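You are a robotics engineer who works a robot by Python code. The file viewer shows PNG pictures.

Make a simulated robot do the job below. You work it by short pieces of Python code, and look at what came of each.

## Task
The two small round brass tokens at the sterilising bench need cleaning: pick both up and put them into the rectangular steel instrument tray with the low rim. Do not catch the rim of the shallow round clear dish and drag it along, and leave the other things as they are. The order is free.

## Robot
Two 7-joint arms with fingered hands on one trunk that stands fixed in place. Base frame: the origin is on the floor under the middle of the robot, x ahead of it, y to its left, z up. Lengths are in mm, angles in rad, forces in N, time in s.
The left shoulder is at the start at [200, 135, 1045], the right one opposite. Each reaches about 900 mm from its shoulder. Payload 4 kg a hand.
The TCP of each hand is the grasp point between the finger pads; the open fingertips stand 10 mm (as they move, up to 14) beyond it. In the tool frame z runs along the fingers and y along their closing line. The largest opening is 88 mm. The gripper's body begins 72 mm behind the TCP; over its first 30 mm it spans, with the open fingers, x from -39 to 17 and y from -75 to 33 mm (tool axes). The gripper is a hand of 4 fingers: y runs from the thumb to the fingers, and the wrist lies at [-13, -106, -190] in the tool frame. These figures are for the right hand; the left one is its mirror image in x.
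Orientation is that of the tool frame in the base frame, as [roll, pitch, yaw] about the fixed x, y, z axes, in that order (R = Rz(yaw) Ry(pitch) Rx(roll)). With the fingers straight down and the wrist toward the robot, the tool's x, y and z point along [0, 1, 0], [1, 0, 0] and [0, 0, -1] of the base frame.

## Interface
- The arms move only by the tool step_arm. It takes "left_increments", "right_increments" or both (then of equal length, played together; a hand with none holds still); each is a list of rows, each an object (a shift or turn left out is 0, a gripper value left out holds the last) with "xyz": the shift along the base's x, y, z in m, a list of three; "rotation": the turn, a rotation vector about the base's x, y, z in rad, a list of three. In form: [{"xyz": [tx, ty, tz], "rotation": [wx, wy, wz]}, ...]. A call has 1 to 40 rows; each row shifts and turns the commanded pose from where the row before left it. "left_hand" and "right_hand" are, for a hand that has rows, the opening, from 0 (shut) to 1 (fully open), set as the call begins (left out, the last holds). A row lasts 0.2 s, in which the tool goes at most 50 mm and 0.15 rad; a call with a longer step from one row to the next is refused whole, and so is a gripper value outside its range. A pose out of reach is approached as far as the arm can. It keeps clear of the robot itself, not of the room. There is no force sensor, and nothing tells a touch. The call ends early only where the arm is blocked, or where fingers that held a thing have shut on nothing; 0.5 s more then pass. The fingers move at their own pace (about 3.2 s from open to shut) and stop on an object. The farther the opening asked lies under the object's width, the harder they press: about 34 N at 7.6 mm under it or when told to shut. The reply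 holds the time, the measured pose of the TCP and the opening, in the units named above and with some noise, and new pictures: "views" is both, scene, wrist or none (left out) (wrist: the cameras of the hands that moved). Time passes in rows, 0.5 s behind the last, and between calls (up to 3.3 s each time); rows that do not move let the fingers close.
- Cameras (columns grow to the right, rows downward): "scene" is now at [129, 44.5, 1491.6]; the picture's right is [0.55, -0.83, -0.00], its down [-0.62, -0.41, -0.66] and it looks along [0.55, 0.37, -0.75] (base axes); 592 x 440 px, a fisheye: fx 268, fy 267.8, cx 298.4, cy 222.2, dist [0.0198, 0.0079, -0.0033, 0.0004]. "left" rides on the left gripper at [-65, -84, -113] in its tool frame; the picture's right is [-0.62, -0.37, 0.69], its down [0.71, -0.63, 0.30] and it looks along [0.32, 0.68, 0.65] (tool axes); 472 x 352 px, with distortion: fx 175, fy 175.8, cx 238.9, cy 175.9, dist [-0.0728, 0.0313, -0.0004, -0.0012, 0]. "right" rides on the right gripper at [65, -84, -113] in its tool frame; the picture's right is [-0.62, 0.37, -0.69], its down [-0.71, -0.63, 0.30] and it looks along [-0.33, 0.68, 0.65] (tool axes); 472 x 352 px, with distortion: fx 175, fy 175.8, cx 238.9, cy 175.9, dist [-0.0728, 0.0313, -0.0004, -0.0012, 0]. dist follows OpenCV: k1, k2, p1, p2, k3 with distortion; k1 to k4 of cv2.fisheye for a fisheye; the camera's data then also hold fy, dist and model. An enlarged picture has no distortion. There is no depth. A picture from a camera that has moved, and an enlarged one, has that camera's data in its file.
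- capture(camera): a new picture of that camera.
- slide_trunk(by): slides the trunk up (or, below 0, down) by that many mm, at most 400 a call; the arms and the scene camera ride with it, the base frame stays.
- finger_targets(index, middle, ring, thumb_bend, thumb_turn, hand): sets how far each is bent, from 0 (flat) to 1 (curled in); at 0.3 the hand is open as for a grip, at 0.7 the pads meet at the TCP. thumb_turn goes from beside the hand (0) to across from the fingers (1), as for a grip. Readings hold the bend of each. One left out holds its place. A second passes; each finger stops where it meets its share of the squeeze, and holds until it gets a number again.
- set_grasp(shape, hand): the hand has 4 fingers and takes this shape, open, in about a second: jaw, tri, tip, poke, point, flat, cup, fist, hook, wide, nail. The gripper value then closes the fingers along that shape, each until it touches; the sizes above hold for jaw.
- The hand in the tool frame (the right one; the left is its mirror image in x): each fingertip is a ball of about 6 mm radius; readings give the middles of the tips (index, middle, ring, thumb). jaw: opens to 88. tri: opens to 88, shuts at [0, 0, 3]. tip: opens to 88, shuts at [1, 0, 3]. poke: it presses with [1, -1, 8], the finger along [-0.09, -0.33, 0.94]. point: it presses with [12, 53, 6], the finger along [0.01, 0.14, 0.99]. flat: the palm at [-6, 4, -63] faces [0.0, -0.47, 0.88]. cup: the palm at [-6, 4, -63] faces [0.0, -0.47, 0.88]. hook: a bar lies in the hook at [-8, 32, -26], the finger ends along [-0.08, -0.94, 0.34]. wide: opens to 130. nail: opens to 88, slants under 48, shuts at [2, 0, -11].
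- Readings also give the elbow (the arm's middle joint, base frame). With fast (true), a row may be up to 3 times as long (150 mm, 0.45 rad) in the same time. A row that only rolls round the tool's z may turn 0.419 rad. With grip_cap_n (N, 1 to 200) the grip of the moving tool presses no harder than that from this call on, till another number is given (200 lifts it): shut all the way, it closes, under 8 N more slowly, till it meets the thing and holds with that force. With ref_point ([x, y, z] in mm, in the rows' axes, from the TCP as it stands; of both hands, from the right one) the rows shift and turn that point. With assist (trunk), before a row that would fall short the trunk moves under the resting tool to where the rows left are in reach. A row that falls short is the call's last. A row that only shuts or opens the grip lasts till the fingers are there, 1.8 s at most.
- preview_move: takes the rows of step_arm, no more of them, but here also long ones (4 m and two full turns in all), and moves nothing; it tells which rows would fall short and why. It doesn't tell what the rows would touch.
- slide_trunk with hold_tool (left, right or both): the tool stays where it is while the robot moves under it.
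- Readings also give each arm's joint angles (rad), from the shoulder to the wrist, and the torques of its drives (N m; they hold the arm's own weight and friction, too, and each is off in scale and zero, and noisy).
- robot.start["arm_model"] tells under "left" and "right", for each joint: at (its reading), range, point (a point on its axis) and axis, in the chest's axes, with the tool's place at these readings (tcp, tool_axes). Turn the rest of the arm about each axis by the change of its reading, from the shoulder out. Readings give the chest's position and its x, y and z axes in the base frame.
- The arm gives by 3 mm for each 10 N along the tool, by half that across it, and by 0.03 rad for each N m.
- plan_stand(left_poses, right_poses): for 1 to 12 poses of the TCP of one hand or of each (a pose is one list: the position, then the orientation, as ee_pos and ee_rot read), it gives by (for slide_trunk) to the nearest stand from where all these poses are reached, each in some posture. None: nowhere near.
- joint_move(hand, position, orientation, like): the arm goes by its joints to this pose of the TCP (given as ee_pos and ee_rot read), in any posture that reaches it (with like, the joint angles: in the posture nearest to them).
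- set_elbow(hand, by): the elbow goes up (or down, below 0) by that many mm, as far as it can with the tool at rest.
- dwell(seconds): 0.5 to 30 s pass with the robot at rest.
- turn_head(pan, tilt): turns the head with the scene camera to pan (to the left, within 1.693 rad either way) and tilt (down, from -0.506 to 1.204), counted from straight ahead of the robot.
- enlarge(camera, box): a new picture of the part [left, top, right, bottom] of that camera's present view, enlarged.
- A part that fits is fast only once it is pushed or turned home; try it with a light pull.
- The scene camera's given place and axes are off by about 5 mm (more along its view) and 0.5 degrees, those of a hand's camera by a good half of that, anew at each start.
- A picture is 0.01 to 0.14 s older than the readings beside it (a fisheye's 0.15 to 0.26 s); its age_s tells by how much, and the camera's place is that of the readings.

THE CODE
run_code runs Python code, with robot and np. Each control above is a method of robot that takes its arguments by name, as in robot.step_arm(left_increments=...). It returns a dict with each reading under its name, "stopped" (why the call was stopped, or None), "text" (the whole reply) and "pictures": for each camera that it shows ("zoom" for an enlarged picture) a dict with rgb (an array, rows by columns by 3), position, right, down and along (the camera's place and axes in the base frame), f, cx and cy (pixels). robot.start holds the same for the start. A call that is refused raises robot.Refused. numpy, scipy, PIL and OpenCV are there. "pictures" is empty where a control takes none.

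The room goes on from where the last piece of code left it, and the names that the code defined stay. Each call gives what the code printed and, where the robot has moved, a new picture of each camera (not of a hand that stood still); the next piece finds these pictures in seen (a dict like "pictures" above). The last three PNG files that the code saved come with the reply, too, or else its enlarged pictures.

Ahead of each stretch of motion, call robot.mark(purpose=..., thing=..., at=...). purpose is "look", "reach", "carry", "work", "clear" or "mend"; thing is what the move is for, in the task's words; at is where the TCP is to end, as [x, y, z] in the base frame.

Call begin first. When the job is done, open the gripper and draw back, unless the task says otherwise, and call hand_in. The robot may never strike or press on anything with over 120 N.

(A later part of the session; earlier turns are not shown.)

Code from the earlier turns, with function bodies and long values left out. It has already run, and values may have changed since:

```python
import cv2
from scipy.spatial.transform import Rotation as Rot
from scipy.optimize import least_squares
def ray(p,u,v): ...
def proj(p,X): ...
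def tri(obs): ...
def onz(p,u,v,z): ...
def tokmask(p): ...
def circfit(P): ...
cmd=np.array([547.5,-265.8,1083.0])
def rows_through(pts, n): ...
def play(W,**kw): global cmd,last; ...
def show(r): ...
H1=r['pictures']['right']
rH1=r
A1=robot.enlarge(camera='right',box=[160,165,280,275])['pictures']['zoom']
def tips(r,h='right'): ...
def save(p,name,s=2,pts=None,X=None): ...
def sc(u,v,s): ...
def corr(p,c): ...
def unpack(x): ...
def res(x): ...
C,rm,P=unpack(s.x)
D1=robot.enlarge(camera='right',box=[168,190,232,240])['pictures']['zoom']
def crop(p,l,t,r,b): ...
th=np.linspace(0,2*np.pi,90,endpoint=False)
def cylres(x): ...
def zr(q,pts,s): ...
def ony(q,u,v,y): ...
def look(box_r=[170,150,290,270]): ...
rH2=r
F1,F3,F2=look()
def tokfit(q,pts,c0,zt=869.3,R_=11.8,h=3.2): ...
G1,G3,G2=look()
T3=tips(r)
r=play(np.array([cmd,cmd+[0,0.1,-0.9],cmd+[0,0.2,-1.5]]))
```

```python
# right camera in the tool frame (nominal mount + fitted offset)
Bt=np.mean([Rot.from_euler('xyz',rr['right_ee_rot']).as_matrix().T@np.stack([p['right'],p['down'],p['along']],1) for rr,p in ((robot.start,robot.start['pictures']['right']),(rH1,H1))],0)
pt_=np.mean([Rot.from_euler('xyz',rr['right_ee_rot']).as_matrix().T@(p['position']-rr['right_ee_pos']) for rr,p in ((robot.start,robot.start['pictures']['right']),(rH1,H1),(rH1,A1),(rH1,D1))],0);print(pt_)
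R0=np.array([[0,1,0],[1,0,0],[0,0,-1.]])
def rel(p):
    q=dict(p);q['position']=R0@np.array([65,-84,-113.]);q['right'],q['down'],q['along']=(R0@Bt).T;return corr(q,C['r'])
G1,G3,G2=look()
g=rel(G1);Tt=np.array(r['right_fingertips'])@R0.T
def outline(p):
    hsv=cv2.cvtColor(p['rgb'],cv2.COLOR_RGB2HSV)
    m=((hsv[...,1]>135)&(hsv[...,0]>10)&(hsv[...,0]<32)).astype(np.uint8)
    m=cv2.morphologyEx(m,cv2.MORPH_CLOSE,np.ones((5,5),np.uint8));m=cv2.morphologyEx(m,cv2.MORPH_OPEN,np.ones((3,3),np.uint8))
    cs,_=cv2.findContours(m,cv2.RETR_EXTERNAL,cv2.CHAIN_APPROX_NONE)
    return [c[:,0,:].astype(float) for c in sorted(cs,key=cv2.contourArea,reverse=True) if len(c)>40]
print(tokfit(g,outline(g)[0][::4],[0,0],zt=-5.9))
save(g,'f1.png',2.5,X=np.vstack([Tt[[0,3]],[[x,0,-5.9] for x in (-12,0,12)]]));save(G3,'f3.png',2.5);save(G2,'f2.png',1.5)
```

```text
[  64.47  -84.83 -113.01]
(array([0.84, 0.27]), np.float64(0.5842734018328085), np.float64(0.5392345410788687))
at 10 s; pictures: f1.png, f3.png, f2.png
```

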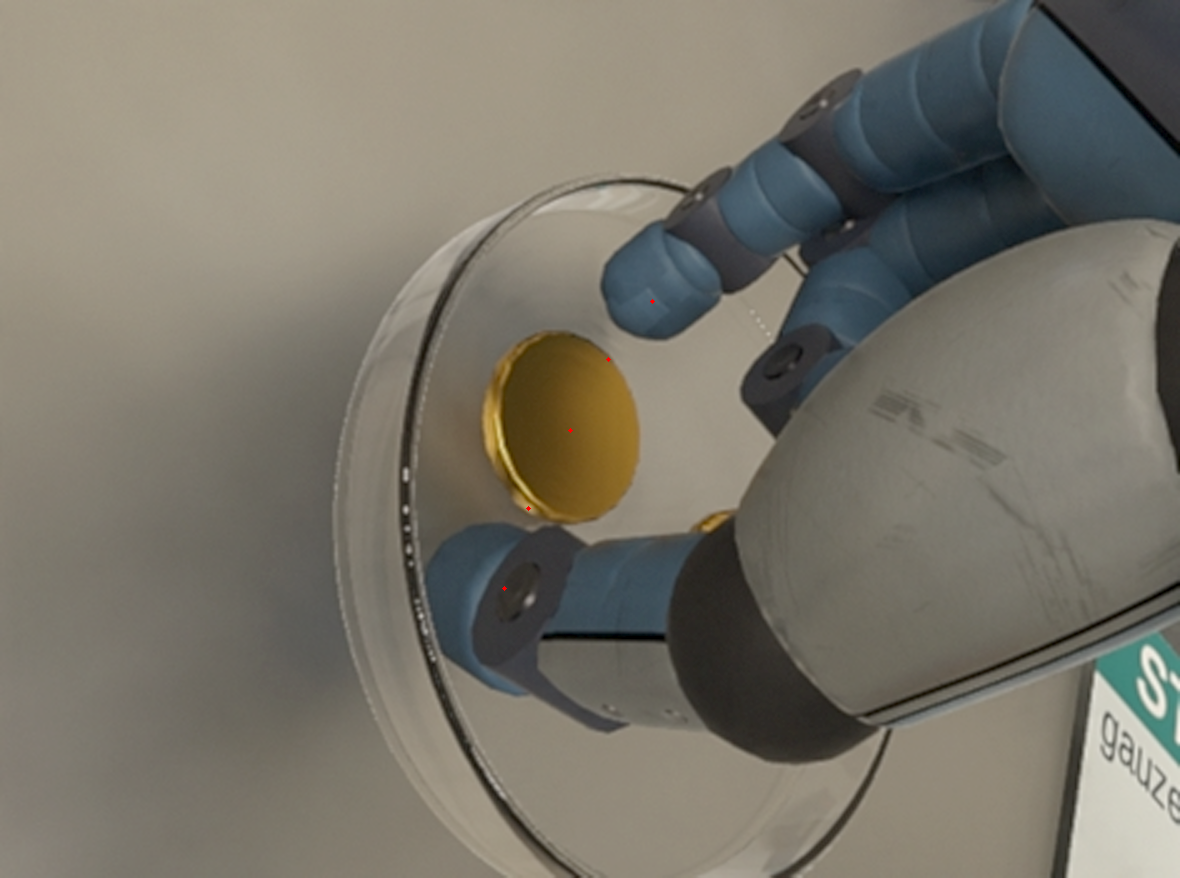

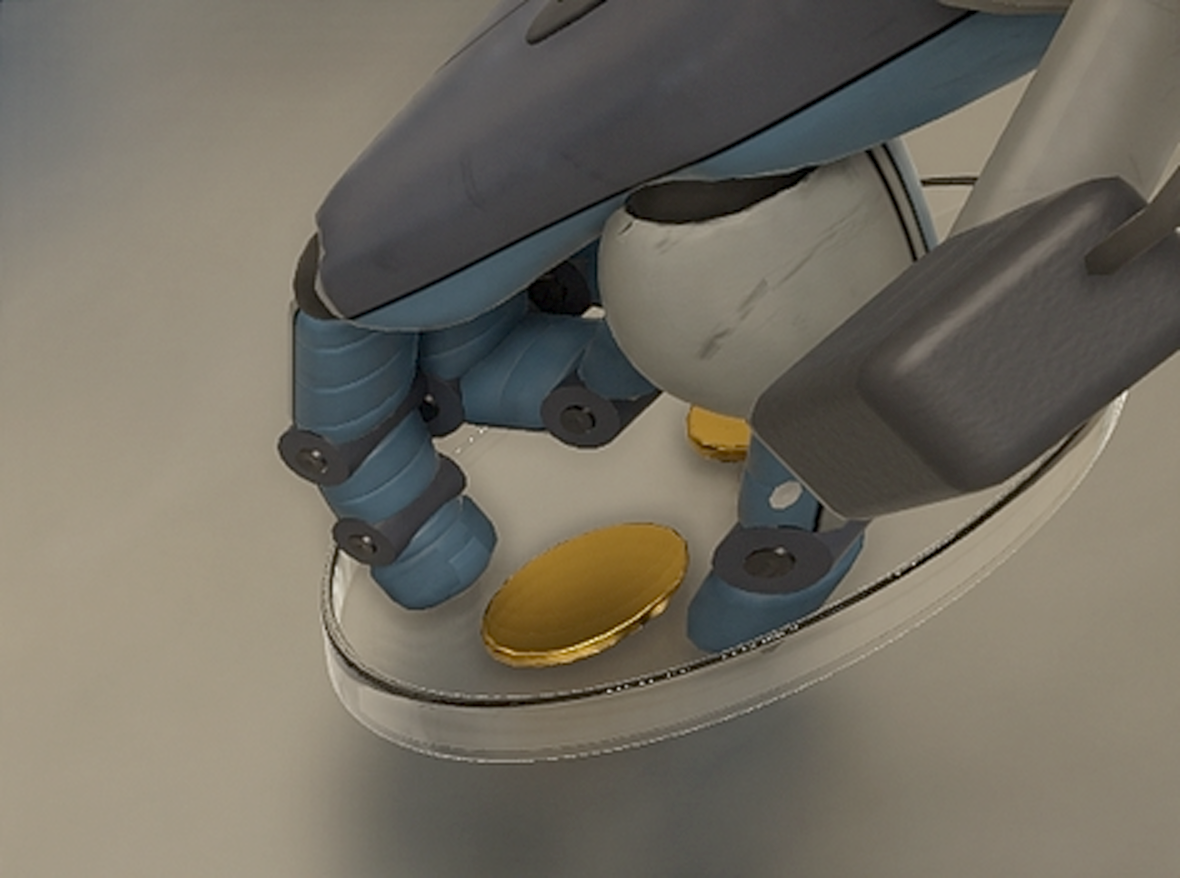

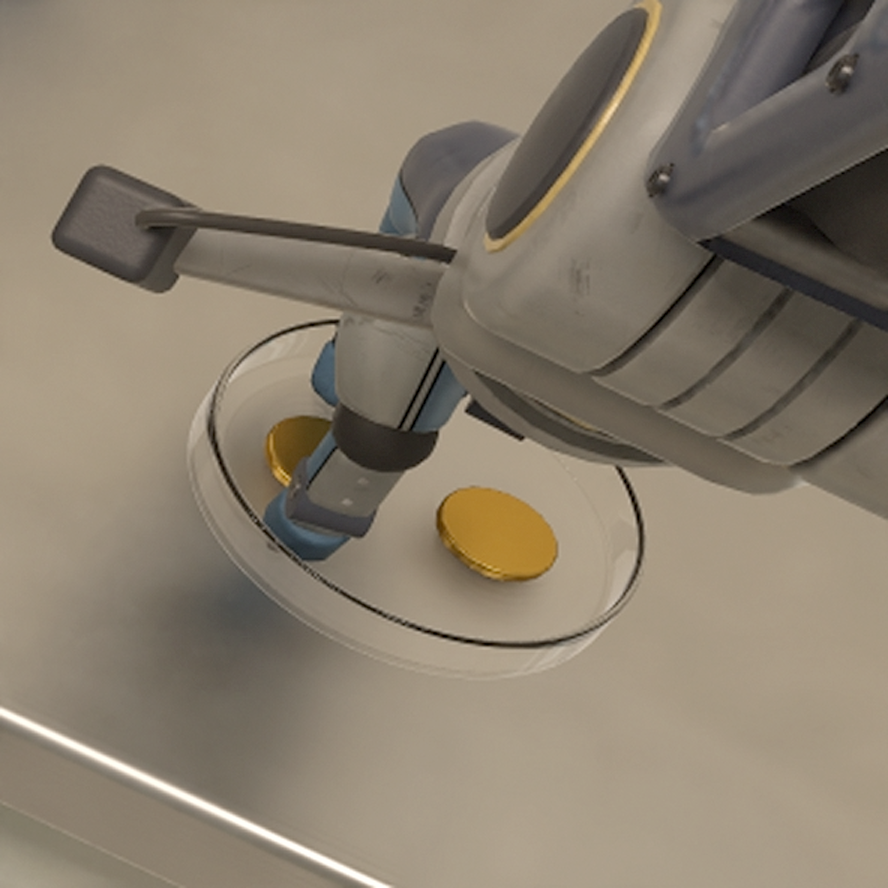

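```python
r=play(np.array([cmd,cmd+[0.2,0,-1.2]]))
G1b,G3b,G2b=look();g=rel(G1b)
print(tokfit(g,outline(g)[0][::4],[0,0],zt=-5.9))
def shift(a,b,box):
    l,t,rr,bb=box
    A=cv2.cvtColor(a['rgb'],cv2.COLOR_RGB2GRAY).astype(np.float32)[t:bb,l:rr];B=cv2.cvtColor(b['rgb'],cv2.COLOR_RGB2GRAY).astype(np.float32)
    M=np.array([[1,0,l],[0,1,t]],np.float32)
    cc,M=cv2.findTransformECC(A,B,M,cv2.MOTION_TRANSLATION,(3,200,1e-6),None,3)
    return M[:,2]-[l,t],round(cc,3)
print('hand shift left cam',shift(G3,G3b,(115,140,175,215)),'expected',proj(G3,[[766.2,-83,888.8]])-proj(G3,[[766,-83,890]]))
print('hand shift scene',shift(G2,G2b,(230,200,300,310)),'expected',proj(G2,[[700.2,-90,928.8]])-proj(G2,[[700,-90,930]]))
save(G3b,'f3.png',2)
```

```text
stopped None
clock 10.7
right_ee_pos [737.6, -89.9, 872.9]
right_ee_rot [-3.139, 0.0, 1.569]
right_width 33.4
right_bend [0.55, 0.93, 0.95, 0.56, 1.0]
right_fingertips [[0.9, 22.7, 3.6], [-7.5, -2.7, -40.6], [-21.8, -5.9, -45.7], [0.0, -23.4, 2.2]]
right_joint torques [0.09, -12.61, -0.41, -1.81, 0.09, 0.09, -0.07]
chest position [201.3, -0.6, 1045.4]
(array([1.33, 0.05]), np.float64(0.5241922535658583), np.float64(0.6282172932442316))
hand shift left cam (array([-0.38,  0.48]), 0.995) expected [[-0.25  2.17]]
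hand shift scene (array([-1.  ,  0.61]), 0.998) expected [[-1.72  1.87]]
at 11 s; pictures: scene, f3.png
```

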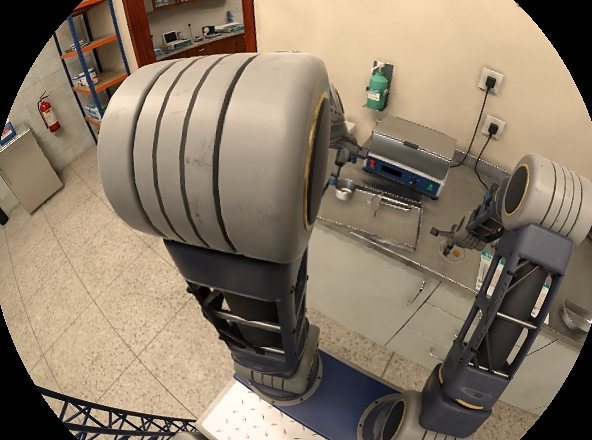

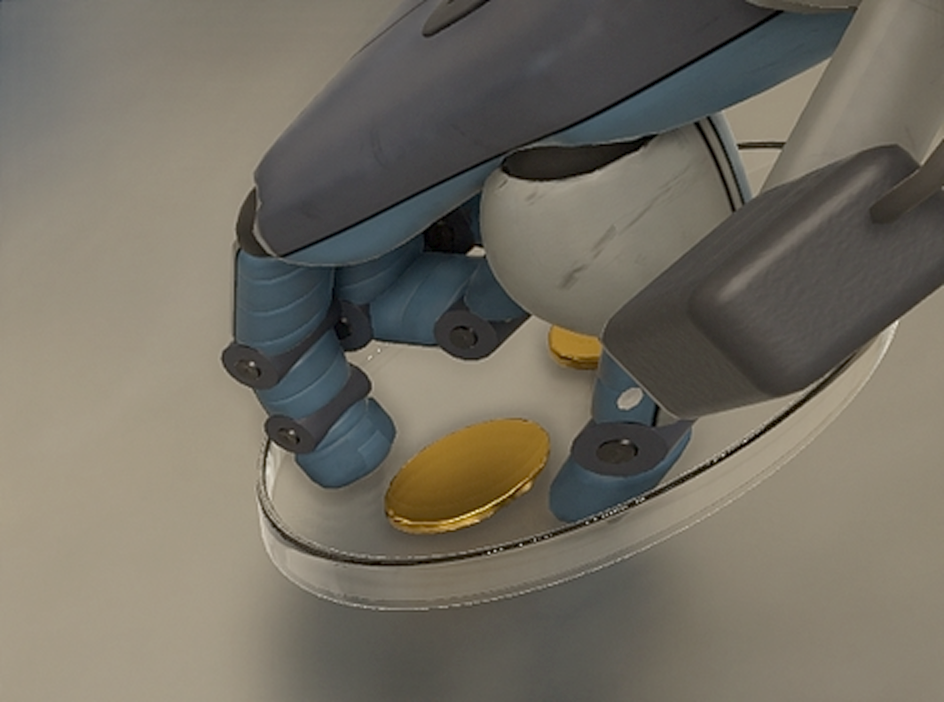

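```python
r=play(np.array([cmd]*3),right_hand=0,grip_cap_n=5)
def looksave():
    global G1,G3,G2
    G1,G3,G2=look();save(G1,'f1.png',2);save(G3,'f3.png',2);save(G2,'f2.png',1.25)
looksave()
```

```text
stopped None
clock 12.3
right_ee_pos [738.2, -90.7, 874.9]
right_ee_rot [3.141, 0.001, 1.569]
right_width 8.3
right_bend [0.68, 0.97, 0.98, 0.64, 1.0]
right_fingertips [[0.5, 8.0, 3.2], [-7.3, -2.7, -45.1], [-21.5, -6.0, -51.1], [0.2, -13.2, 3.2]]
right_joint torques [0.39, -11.95, -0.37, -1.06, 0.08, 0.25, -0.1]
chest position [201.3, -0.6, 1045.3]
at 12 s; pictures: scene, right, f1.png, f3.png, f2.png
```

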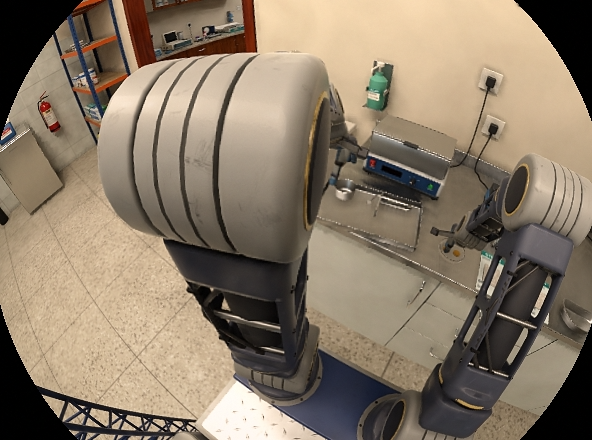

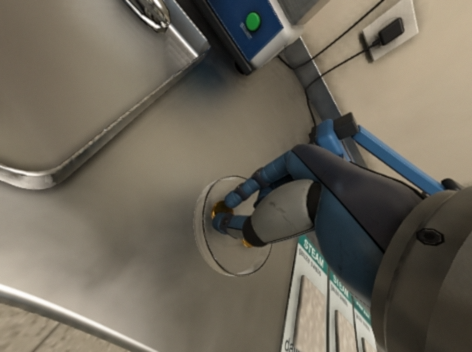

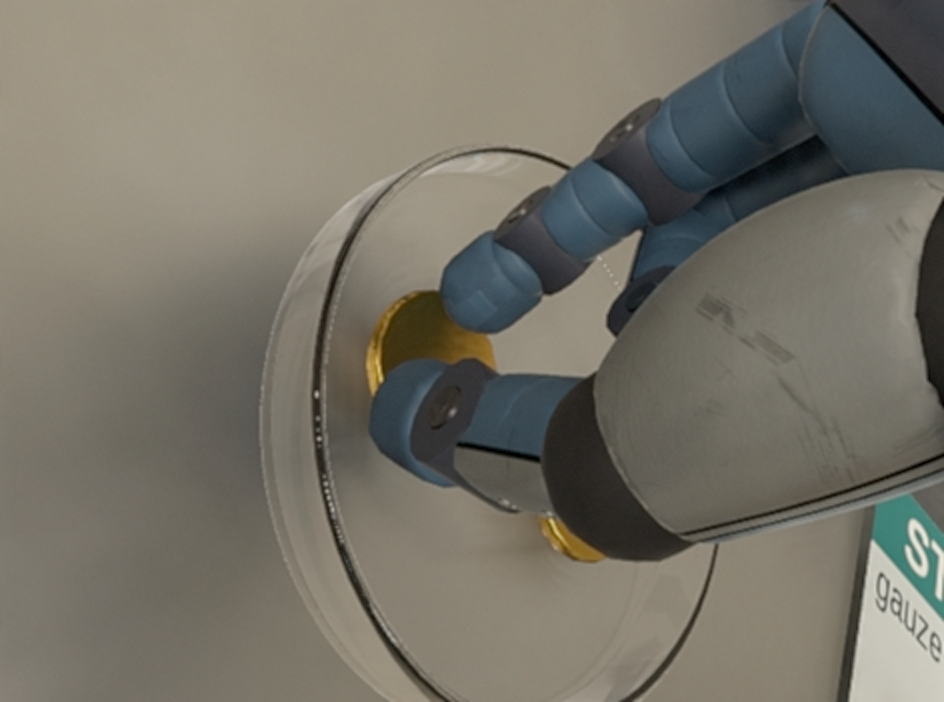

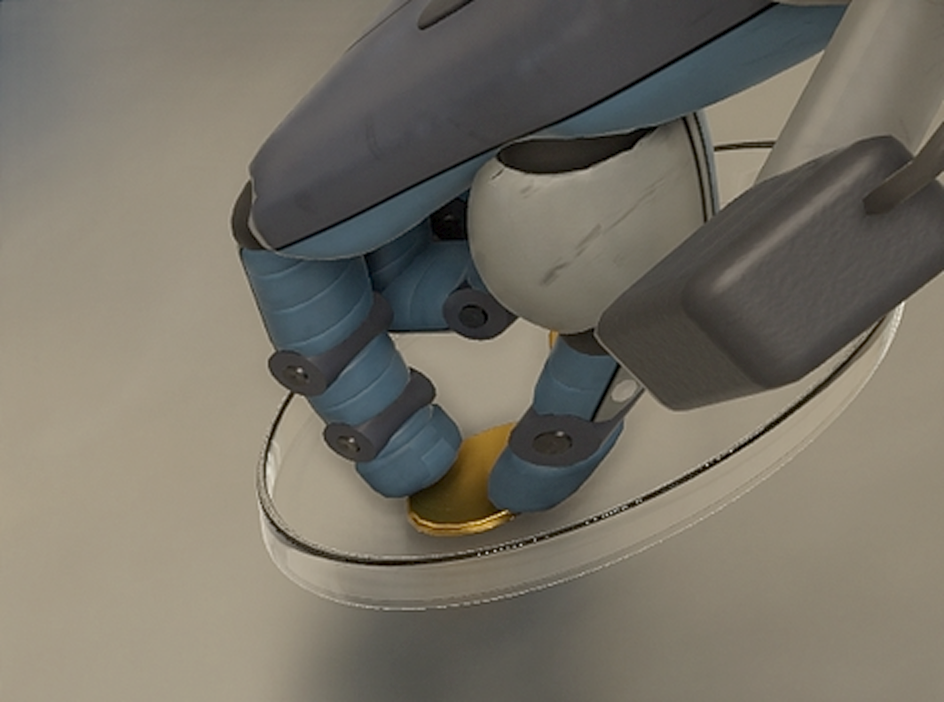

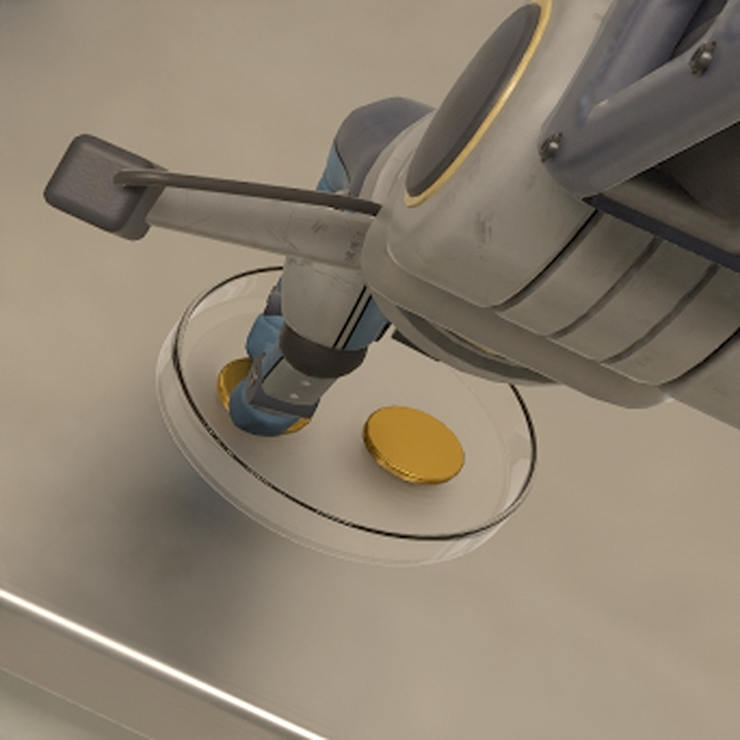

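```python
sl=shift(G3b,G3,(330,110,440,190));ss=shift(G2b,G2,(30,100,130,190));print(sl,ss)
Xc=np.array([654,-26,986.])
J=np.vstack([np.stack([(proj(q,Xc+e)-proj(q,Xc))[0] for e in np.eye(3)],1) for q in (G3,G2)])
print('camera housing moved',np.linalg.lstsq(J,np.r_[sl[0],ss[0]],rcond=None)[0])
for nm,a,b in (('idxDIP',(289,433),(347,440)),('thumbJ',(617,450),(553,441))):
    o=[]
    for q,uv in ((G3b,a),(G3,b)):
        oo,d=ray(G3,*sc(*uv,2));o.append(oo+d*(-82.5-oo[1])/d[1])
    print(nm,o)
c=robot.capture(camera='right');print(c.keys(),c['text'])
k1=robot.enlarge(camera='right',box=[195,180,260,240])['pictures']['zoom']
k3=robot.enlarge(camera='left',box=[402,38,442,72])['pictures']['zoom']
save(k1,'f1.png',2.5);save(k3,'f3.png',2.5)
```

```text
(array([ 5.36, -9.22]), 0.801) (array([ 2.01, -3.31]), 0.999)
camera housing moved [-1.14  0.14  2.92]
idxDIP [array([766.29, -82.5 , 884.13]), array([754.22, -82.5 , 884.08])]
thumbJ [array([705.73, -82.5 , 889.35]), array([716.2 , -82.5 , 889.84])]
dict_keys(['stopped', 'text', 'taken', 'pictures']) taken
at 12 s; pictures: f1.png, f3.png
```

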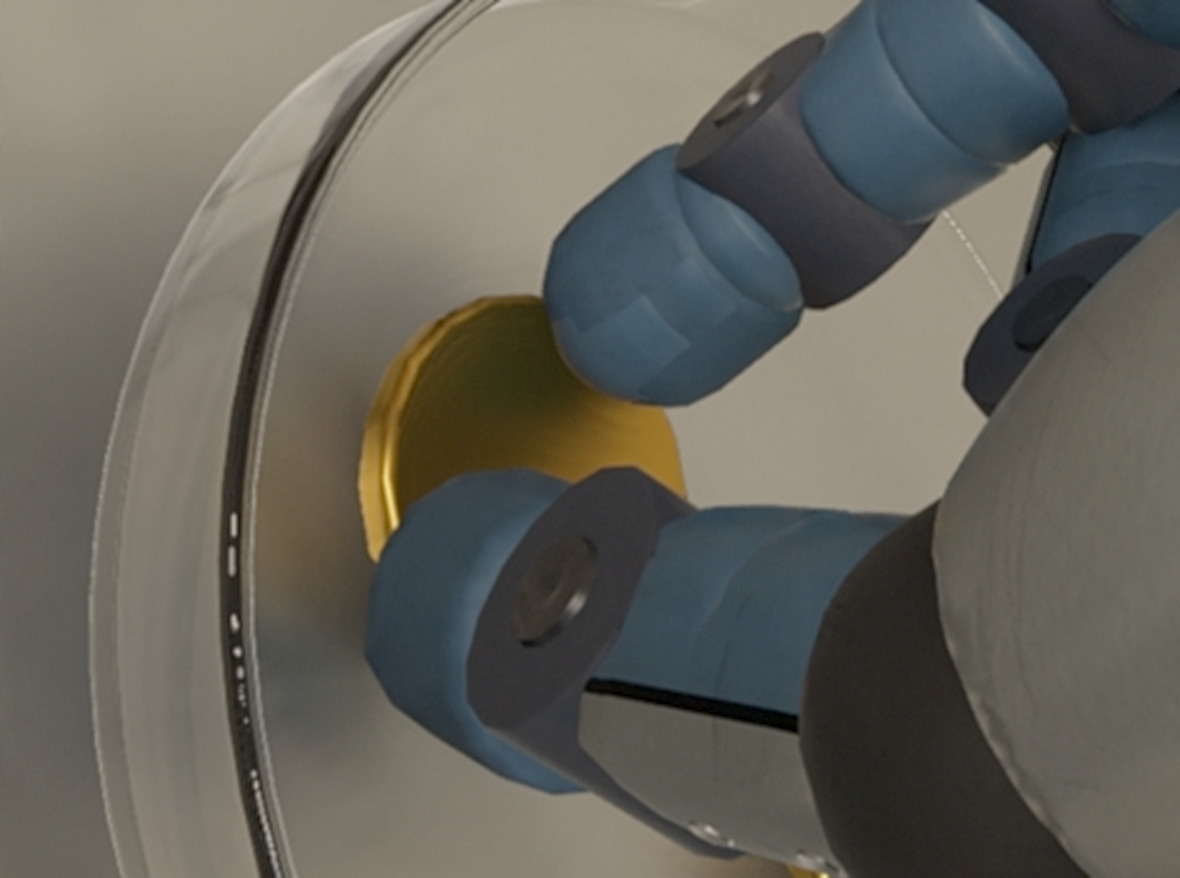

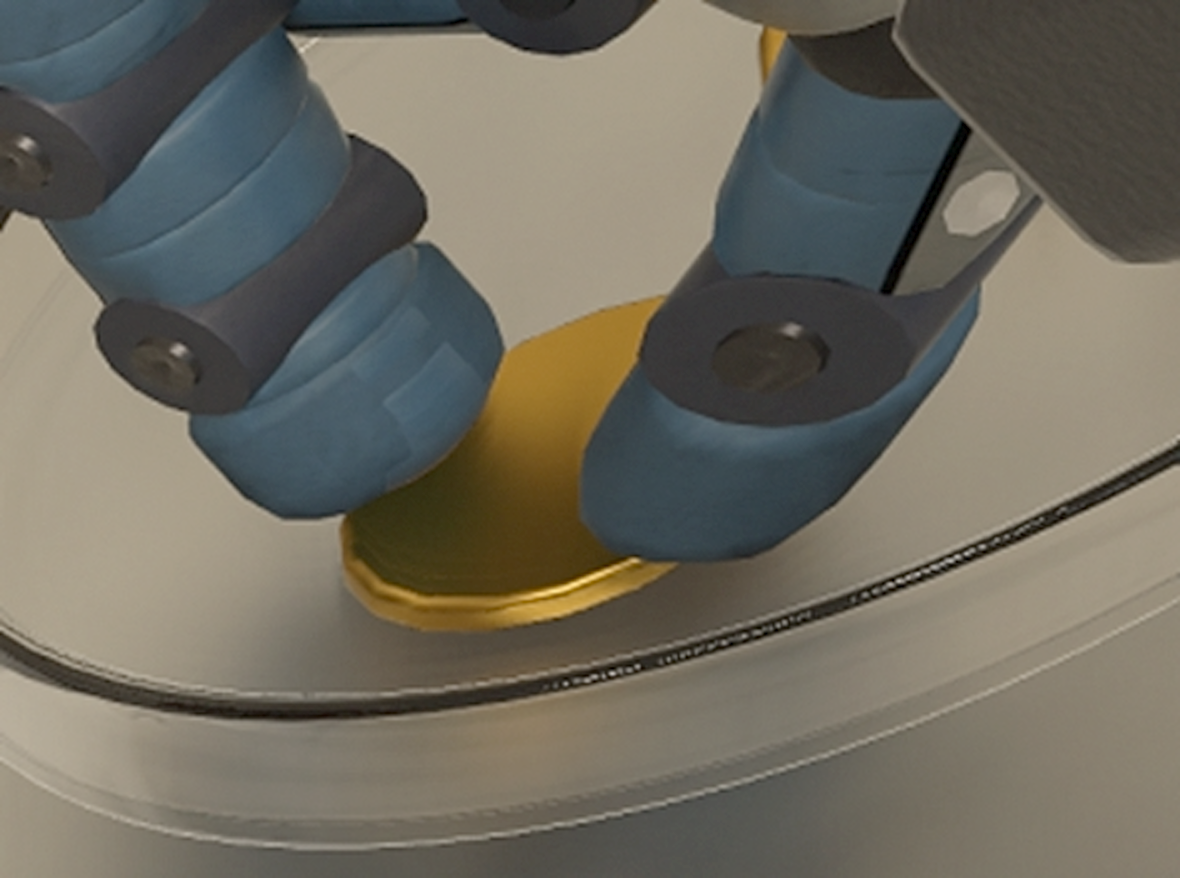

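```python
robot.mark(purpose="carry",thing="first brass token",at=[735,75,878])
zg=cmd[2];print(cmd)
r=play(np.array([cmd,cmd+[0,0,4],cmd+[0,0,10],cmd+[0,0,14]]))
looksave()
```

```text
[739.3 -90.5 871.9]
stopped None
clock 13.3
right_ee_pos [736.8, -91.3, 886.4]
right_ee_rot [3.141, 0.0, 1.571]
right_width 6.7
right_bend [0.67, 0.98, 0.99, 0.65, 1.0]
right_fingertips [[0.9, 7.2, 3.4], [-6.6, -3.4, -46.0], [-21.4, -4.5, -51.7], [0.2, -13.2, 3.2]]
right_joint torques [1.02, -14.51, -0.51, -3.26, 0.03, -0.53, -0.08]
chest position [201.5, -0.6, 1045.3]
at 13 s; pictures: scene, right, f1.png, f3.png, f2.png
```

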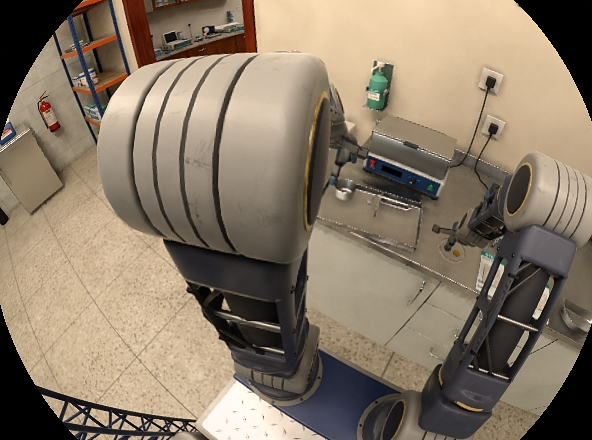

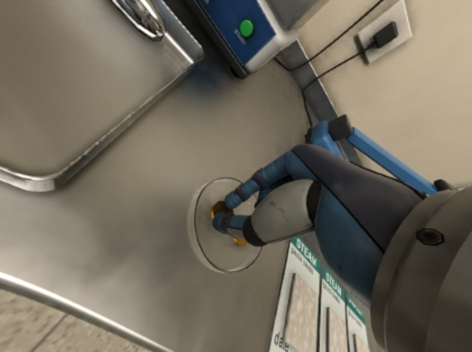

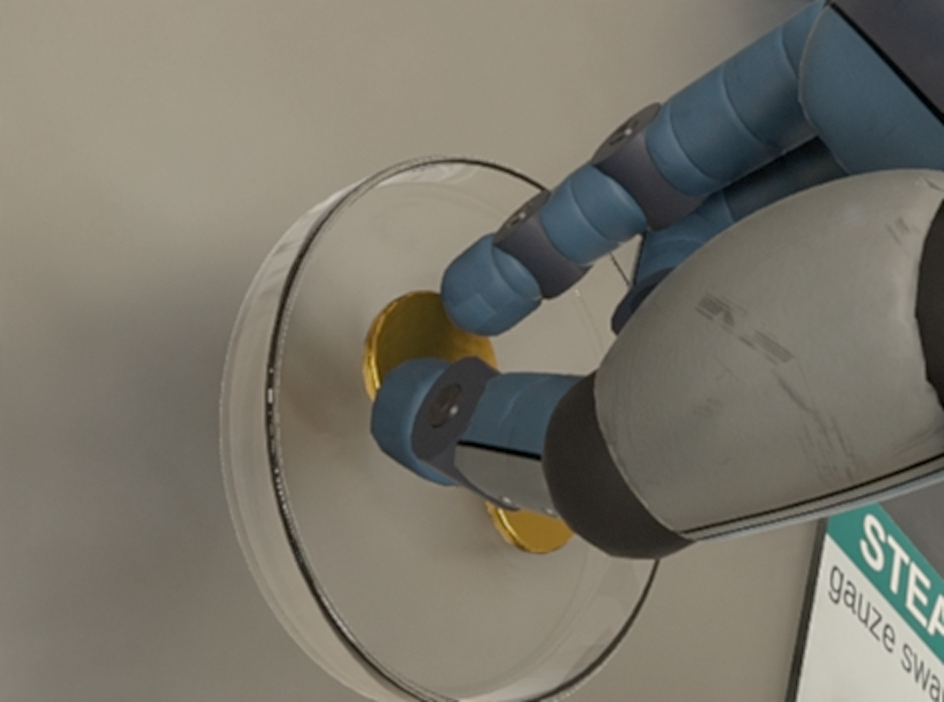

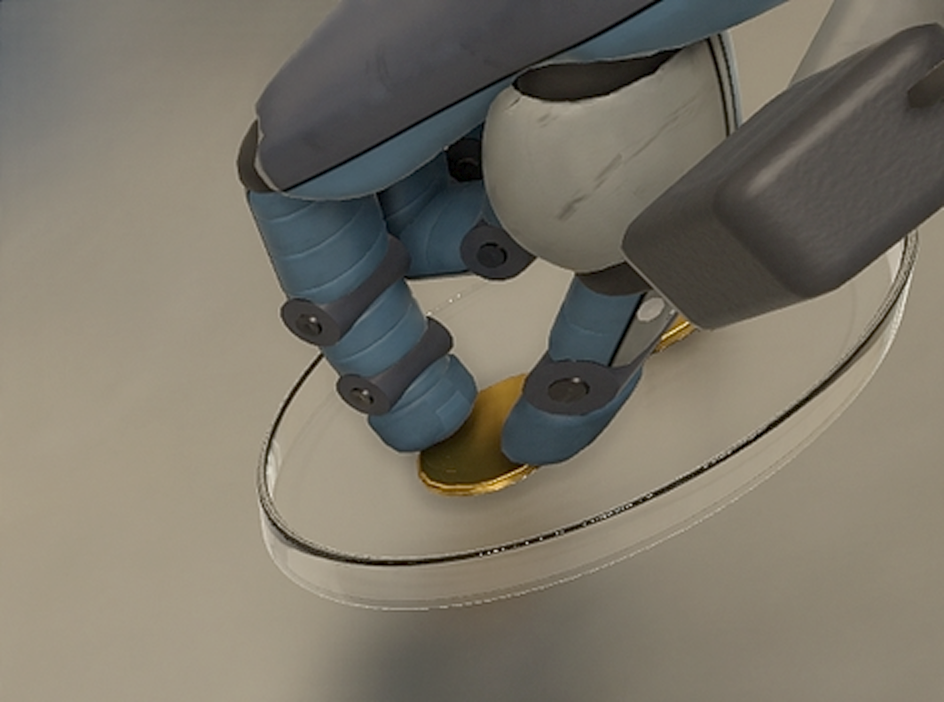

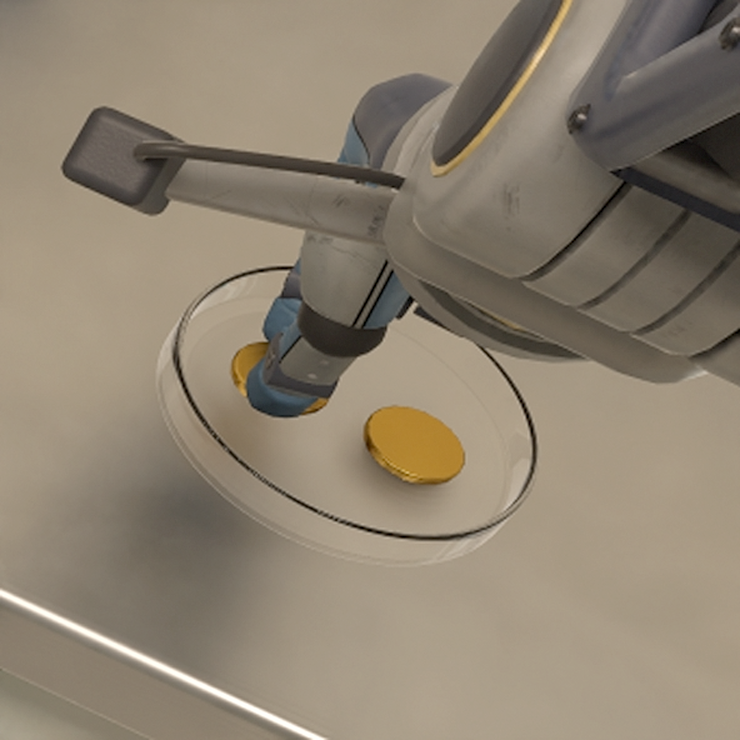

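```python
robot.mark(purpose="carry",thing="first brass token",at=[738,95,875])
W=rows_through([[739,-90,950],[738,95,965],[738,95,877]],16);print(W[::2])
r=play(W)
def lookat(X,half=(45,32,22)):
    out=[]
    for cam,k,h in zip(('right','left','scene'),'rls',half):
        p=corr(robot.capture(camera=cam)['pictures'][cam],C[k]);u,v=proj(p,X)[0];Hh,Ww=p['rgb'].shape[:2]
        u=np.clip(u,h,Ww-h);v=np.clip(v,h,Hh-h)
        out.append(corr(robot.enlarge(camera=cam,box=[int(u-h),int(v-h),int(u+h),int(v+h)])['pictures']['zoom'],C[k]))
    save(out[0],'f1.png',1.6);save(out[1],'f3.png',1.6);save(out[2],'f2.png',1)
    return out
L=lookat(cmd-[0,0,8])
```

```text
[[739.3  -90.5  885.9 ]
 [739.25 -89.15 894.93]
 [739.08 -74.06 915.74]
 [738.81 -39.08 932.55]
 [738.51   6.46 938.51]
 [738.24  51.73 931.09]
 [738.06  83.85 909.72]
 [738.    94.29 886.13]
 [738.    95.   877.  ]]
stopped None
clock 16.8
right_ee_pos [737.2, 95.1, 878.3]
right_ee_rot [3.141, 0.0, 1.569]
right_width 6.7
right_bend [0.67, 0.97, 0.99, 0.65, 1.0]
right_fingertips [[0.9, 7.2, 3.4], [-7.1, -3.2, -45.3], [-21.4, -4.5, -51.7], [0.2, -13.2, 3.2]]
right_joint torques [0.89, -16.46, -3.1, -3.38, 0.13, -0.54, -0.1]
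chest position [201.4, -0.3, 1045.3]
at 17 s; pictures: scene, right, f1.png, f3.png, f2.png
```

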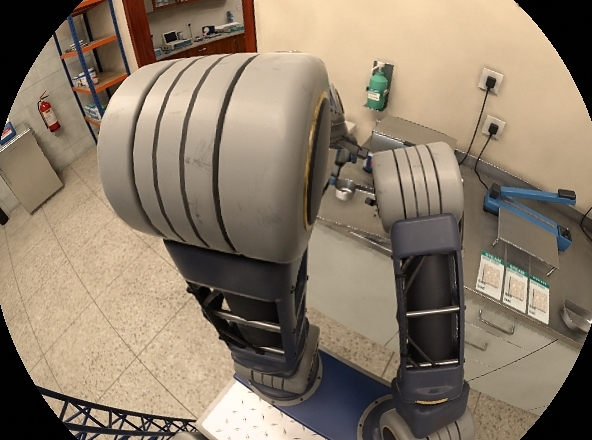

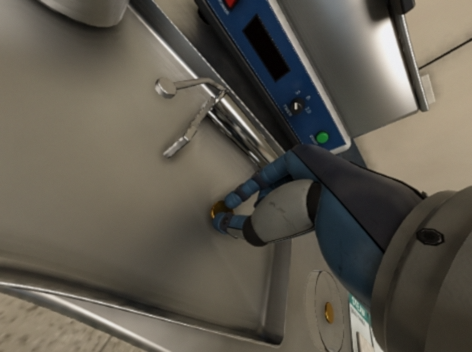

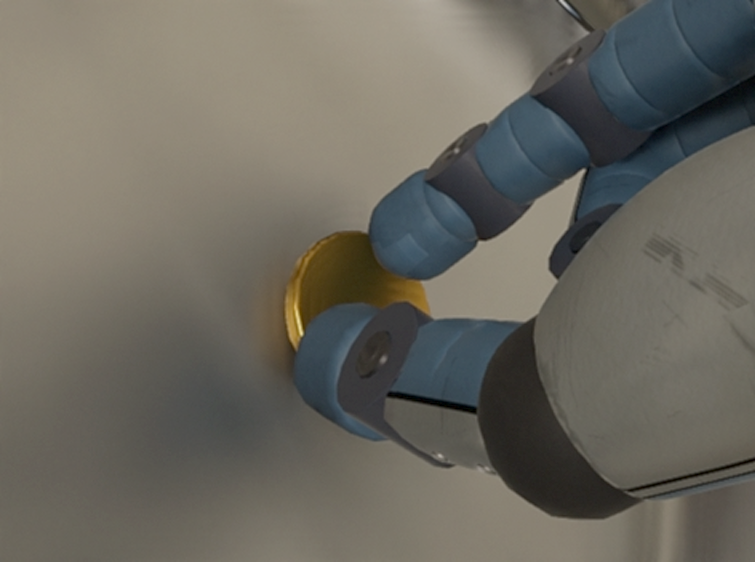

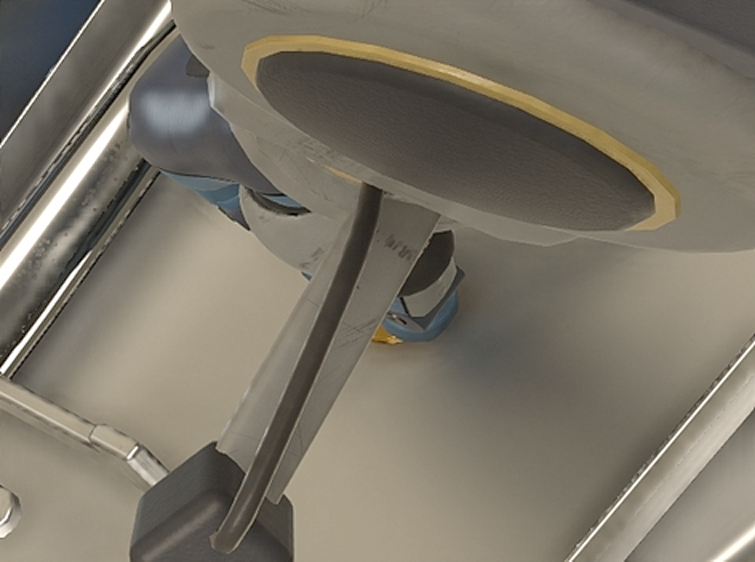

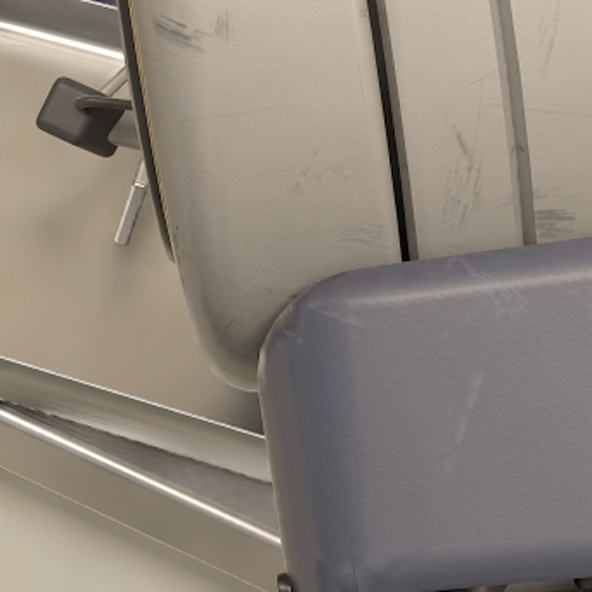

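```python
r=play(np.array([cmd,cmd+[0,0,-2],cmd+[0,0,-3.2]]))
```

```text
stopped None
clock 17.5
right_ee_pos [737.5, 94.0, 876.5]
right_ee_rot [3.14, 0.0, 1.569]
right_width 6.7
right_bend [0.67, 0.97, 0.99, 0.65, 1.0]
right_fingertips [[0.9, 7.2, 3.4], [-7.1, -3.2, -45.3], [-21.4, -4.5, -51.7], [0.2, -13.2, 3.2]]
right_joint torques [-0.13, -14.17, -2.42, -2.28, 0.21, -0.16, -0.01]
chest position [201.3, -0.4, 1045.4]
at 17 s; pictures: scene
```

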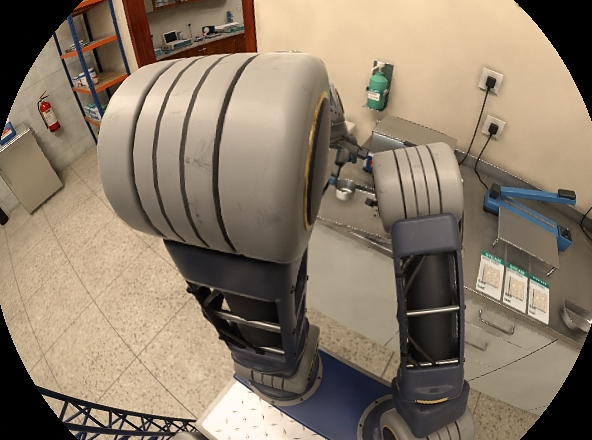

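```python
zp=cmd[2]
robot.mark(purpose="clear",thing="first brass token",at=[738,95,886])
r=play(np.array([cmd,cmd,cmd+[0,0,4],cmd+[0,0,12]]),right_hand=33/88)
print(robot.capture(camera='right')['text'])
L=lookat([735,95,867])
```

```text
stopped None
clock 19.2
right_ee_pos [736.5, 94.6, 887.7]
right_ee_rot [-3.14, 0.0, 1.571]
right_width 34.6
right_bend [0.54, 0.93, 0.95, 0.54, 1.0]
right_fingertips [[0.3, 22.6, 3.0], [-7.2, -2.8, -39.6], [-21.0, -5.8, -46.8], [-1.0, -24.2, 2.9]]
right_joint torques [0.53, -15.76, -3.3, -3.57, 0.1, -0.51, -0.05]
chest position [201.4, -0.4, 1045.3]
taken
at 19 s; pictures: scene, right, f1.png, f3.png, f2.png
```

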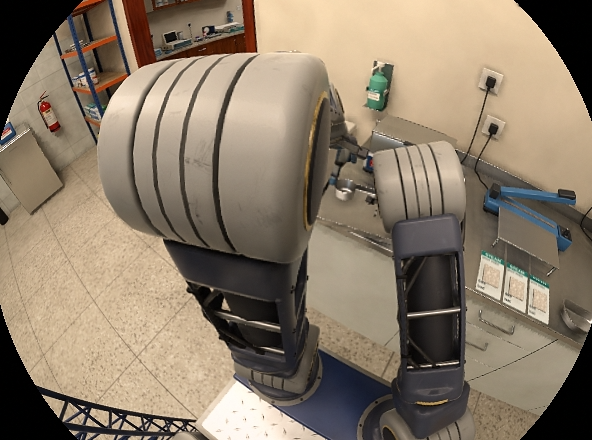

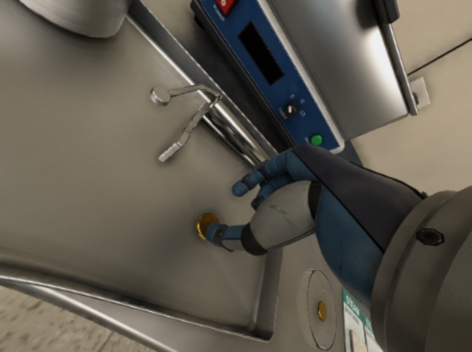

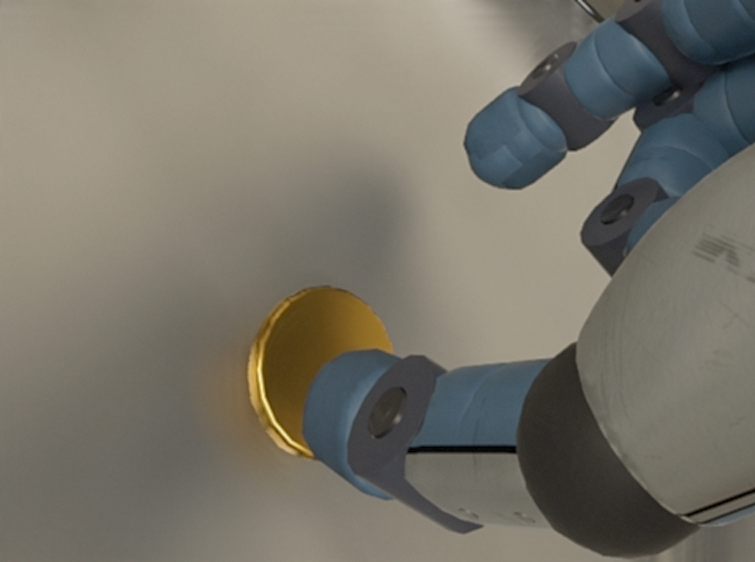

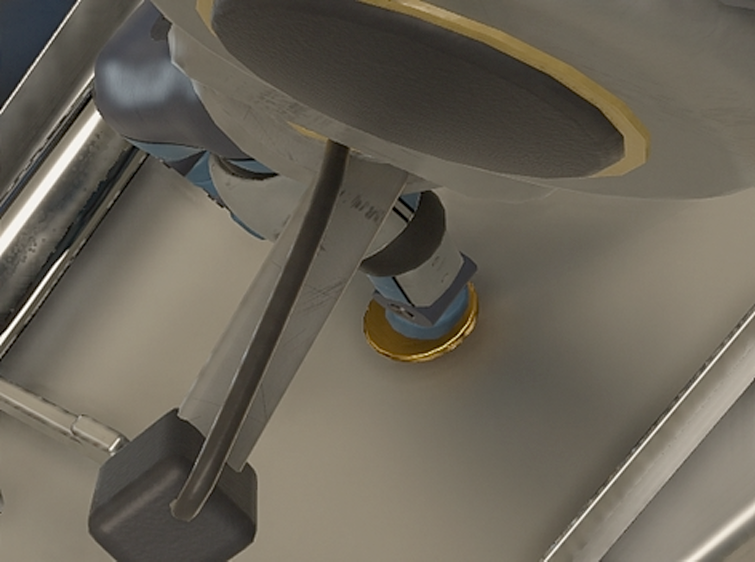

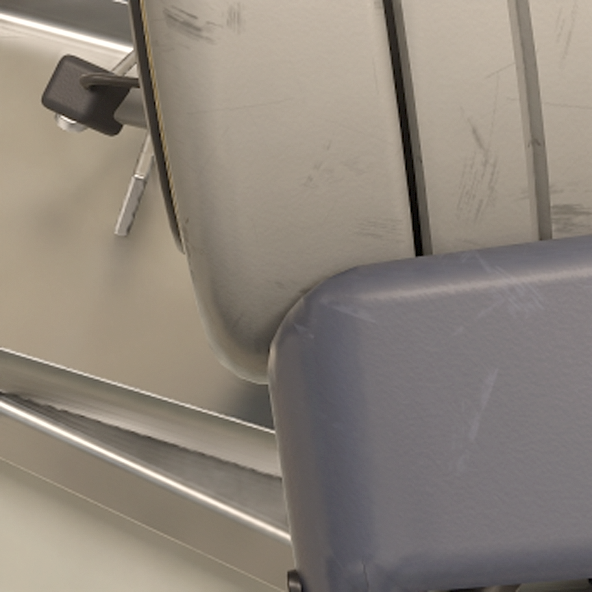

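```python
X,e=tri([(L[0],*sc(326,368,1.6)),(L[1],*sc(420,318,1.6))]);print(X,e)
print(onz(L[0],*sc(326,368,1.6),867),onz(L[1],*sc(420,318,1.6),867))
if X[2]<872:
    robot.mark(purpose="reach",thing="second brass token",at=[739.6,-126.4,872])
    W=rows_through([[738,95,955],[739.6,-126.4,965],[739.6,-126.4,915],[739.6,-126.4,876]],14);print(W)
    r=play(W)
    looksave();g=rel(G1)
    print([tokfit(g,o[::4],[0,0],zt=-5.9-3) for o in outline(g)[:1]])
```

```text
[717.6   96.12 869.45] [0.9, 0.9]
[717.92  95.28 867.  ] [720.02  95.41 867.  ]
[[ 738.     95.    885.8 ]
 [ 738.     94.78  889.31]
 [ 738.02   91.69  899.16]
 [ 738.1    81.13  912.  ]
 [ 738.24   62.38  923.8 ]
 [ 738.42   37.41  932.93]
 [ 738.63    8.37  938.89]
 [ 738.85  -22.74  941.35]
 [ 739.08  -53.92  939.9 ]
 [ 739.29  -82.93  933.9 ]
 [ 739.46 -106.82  922.43]
 [ 739.56 -121.33  905.89]
 [ 739.6  -125.86  889.88]
 [ 739.6  -126.39  879.52]
 [ 739.6  -126.4   876.  ]]
stopped None
clock 22.2
right_ee_pos [740.4, -127.7, 876.5]
right_ee_rot [-3.14, 0.0, 1.571]
right_width 34.4
right_bend [0.54, 0.93, 0.95, 0.54, 1.0]
right_fingertips [[0.3, 22.6, 3.0], [-7.2, -2.8, -39.6], [-21.0, -5.8, -46.8], [0.0, -23.1, 3.0]]
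right_joint torques [0.25, -15.45, -0.51, -3.35, 0.19, -0.52, -0.03]
chest position [201.5, -0.7, 1045.3]
[(array([ 1.17, -0.37]), np.float64(0.19640615820335883), np.float64(0.6044556045411652))]
at 22 s; pictures: scene, right, f1.png, f3.png, f2.png
```

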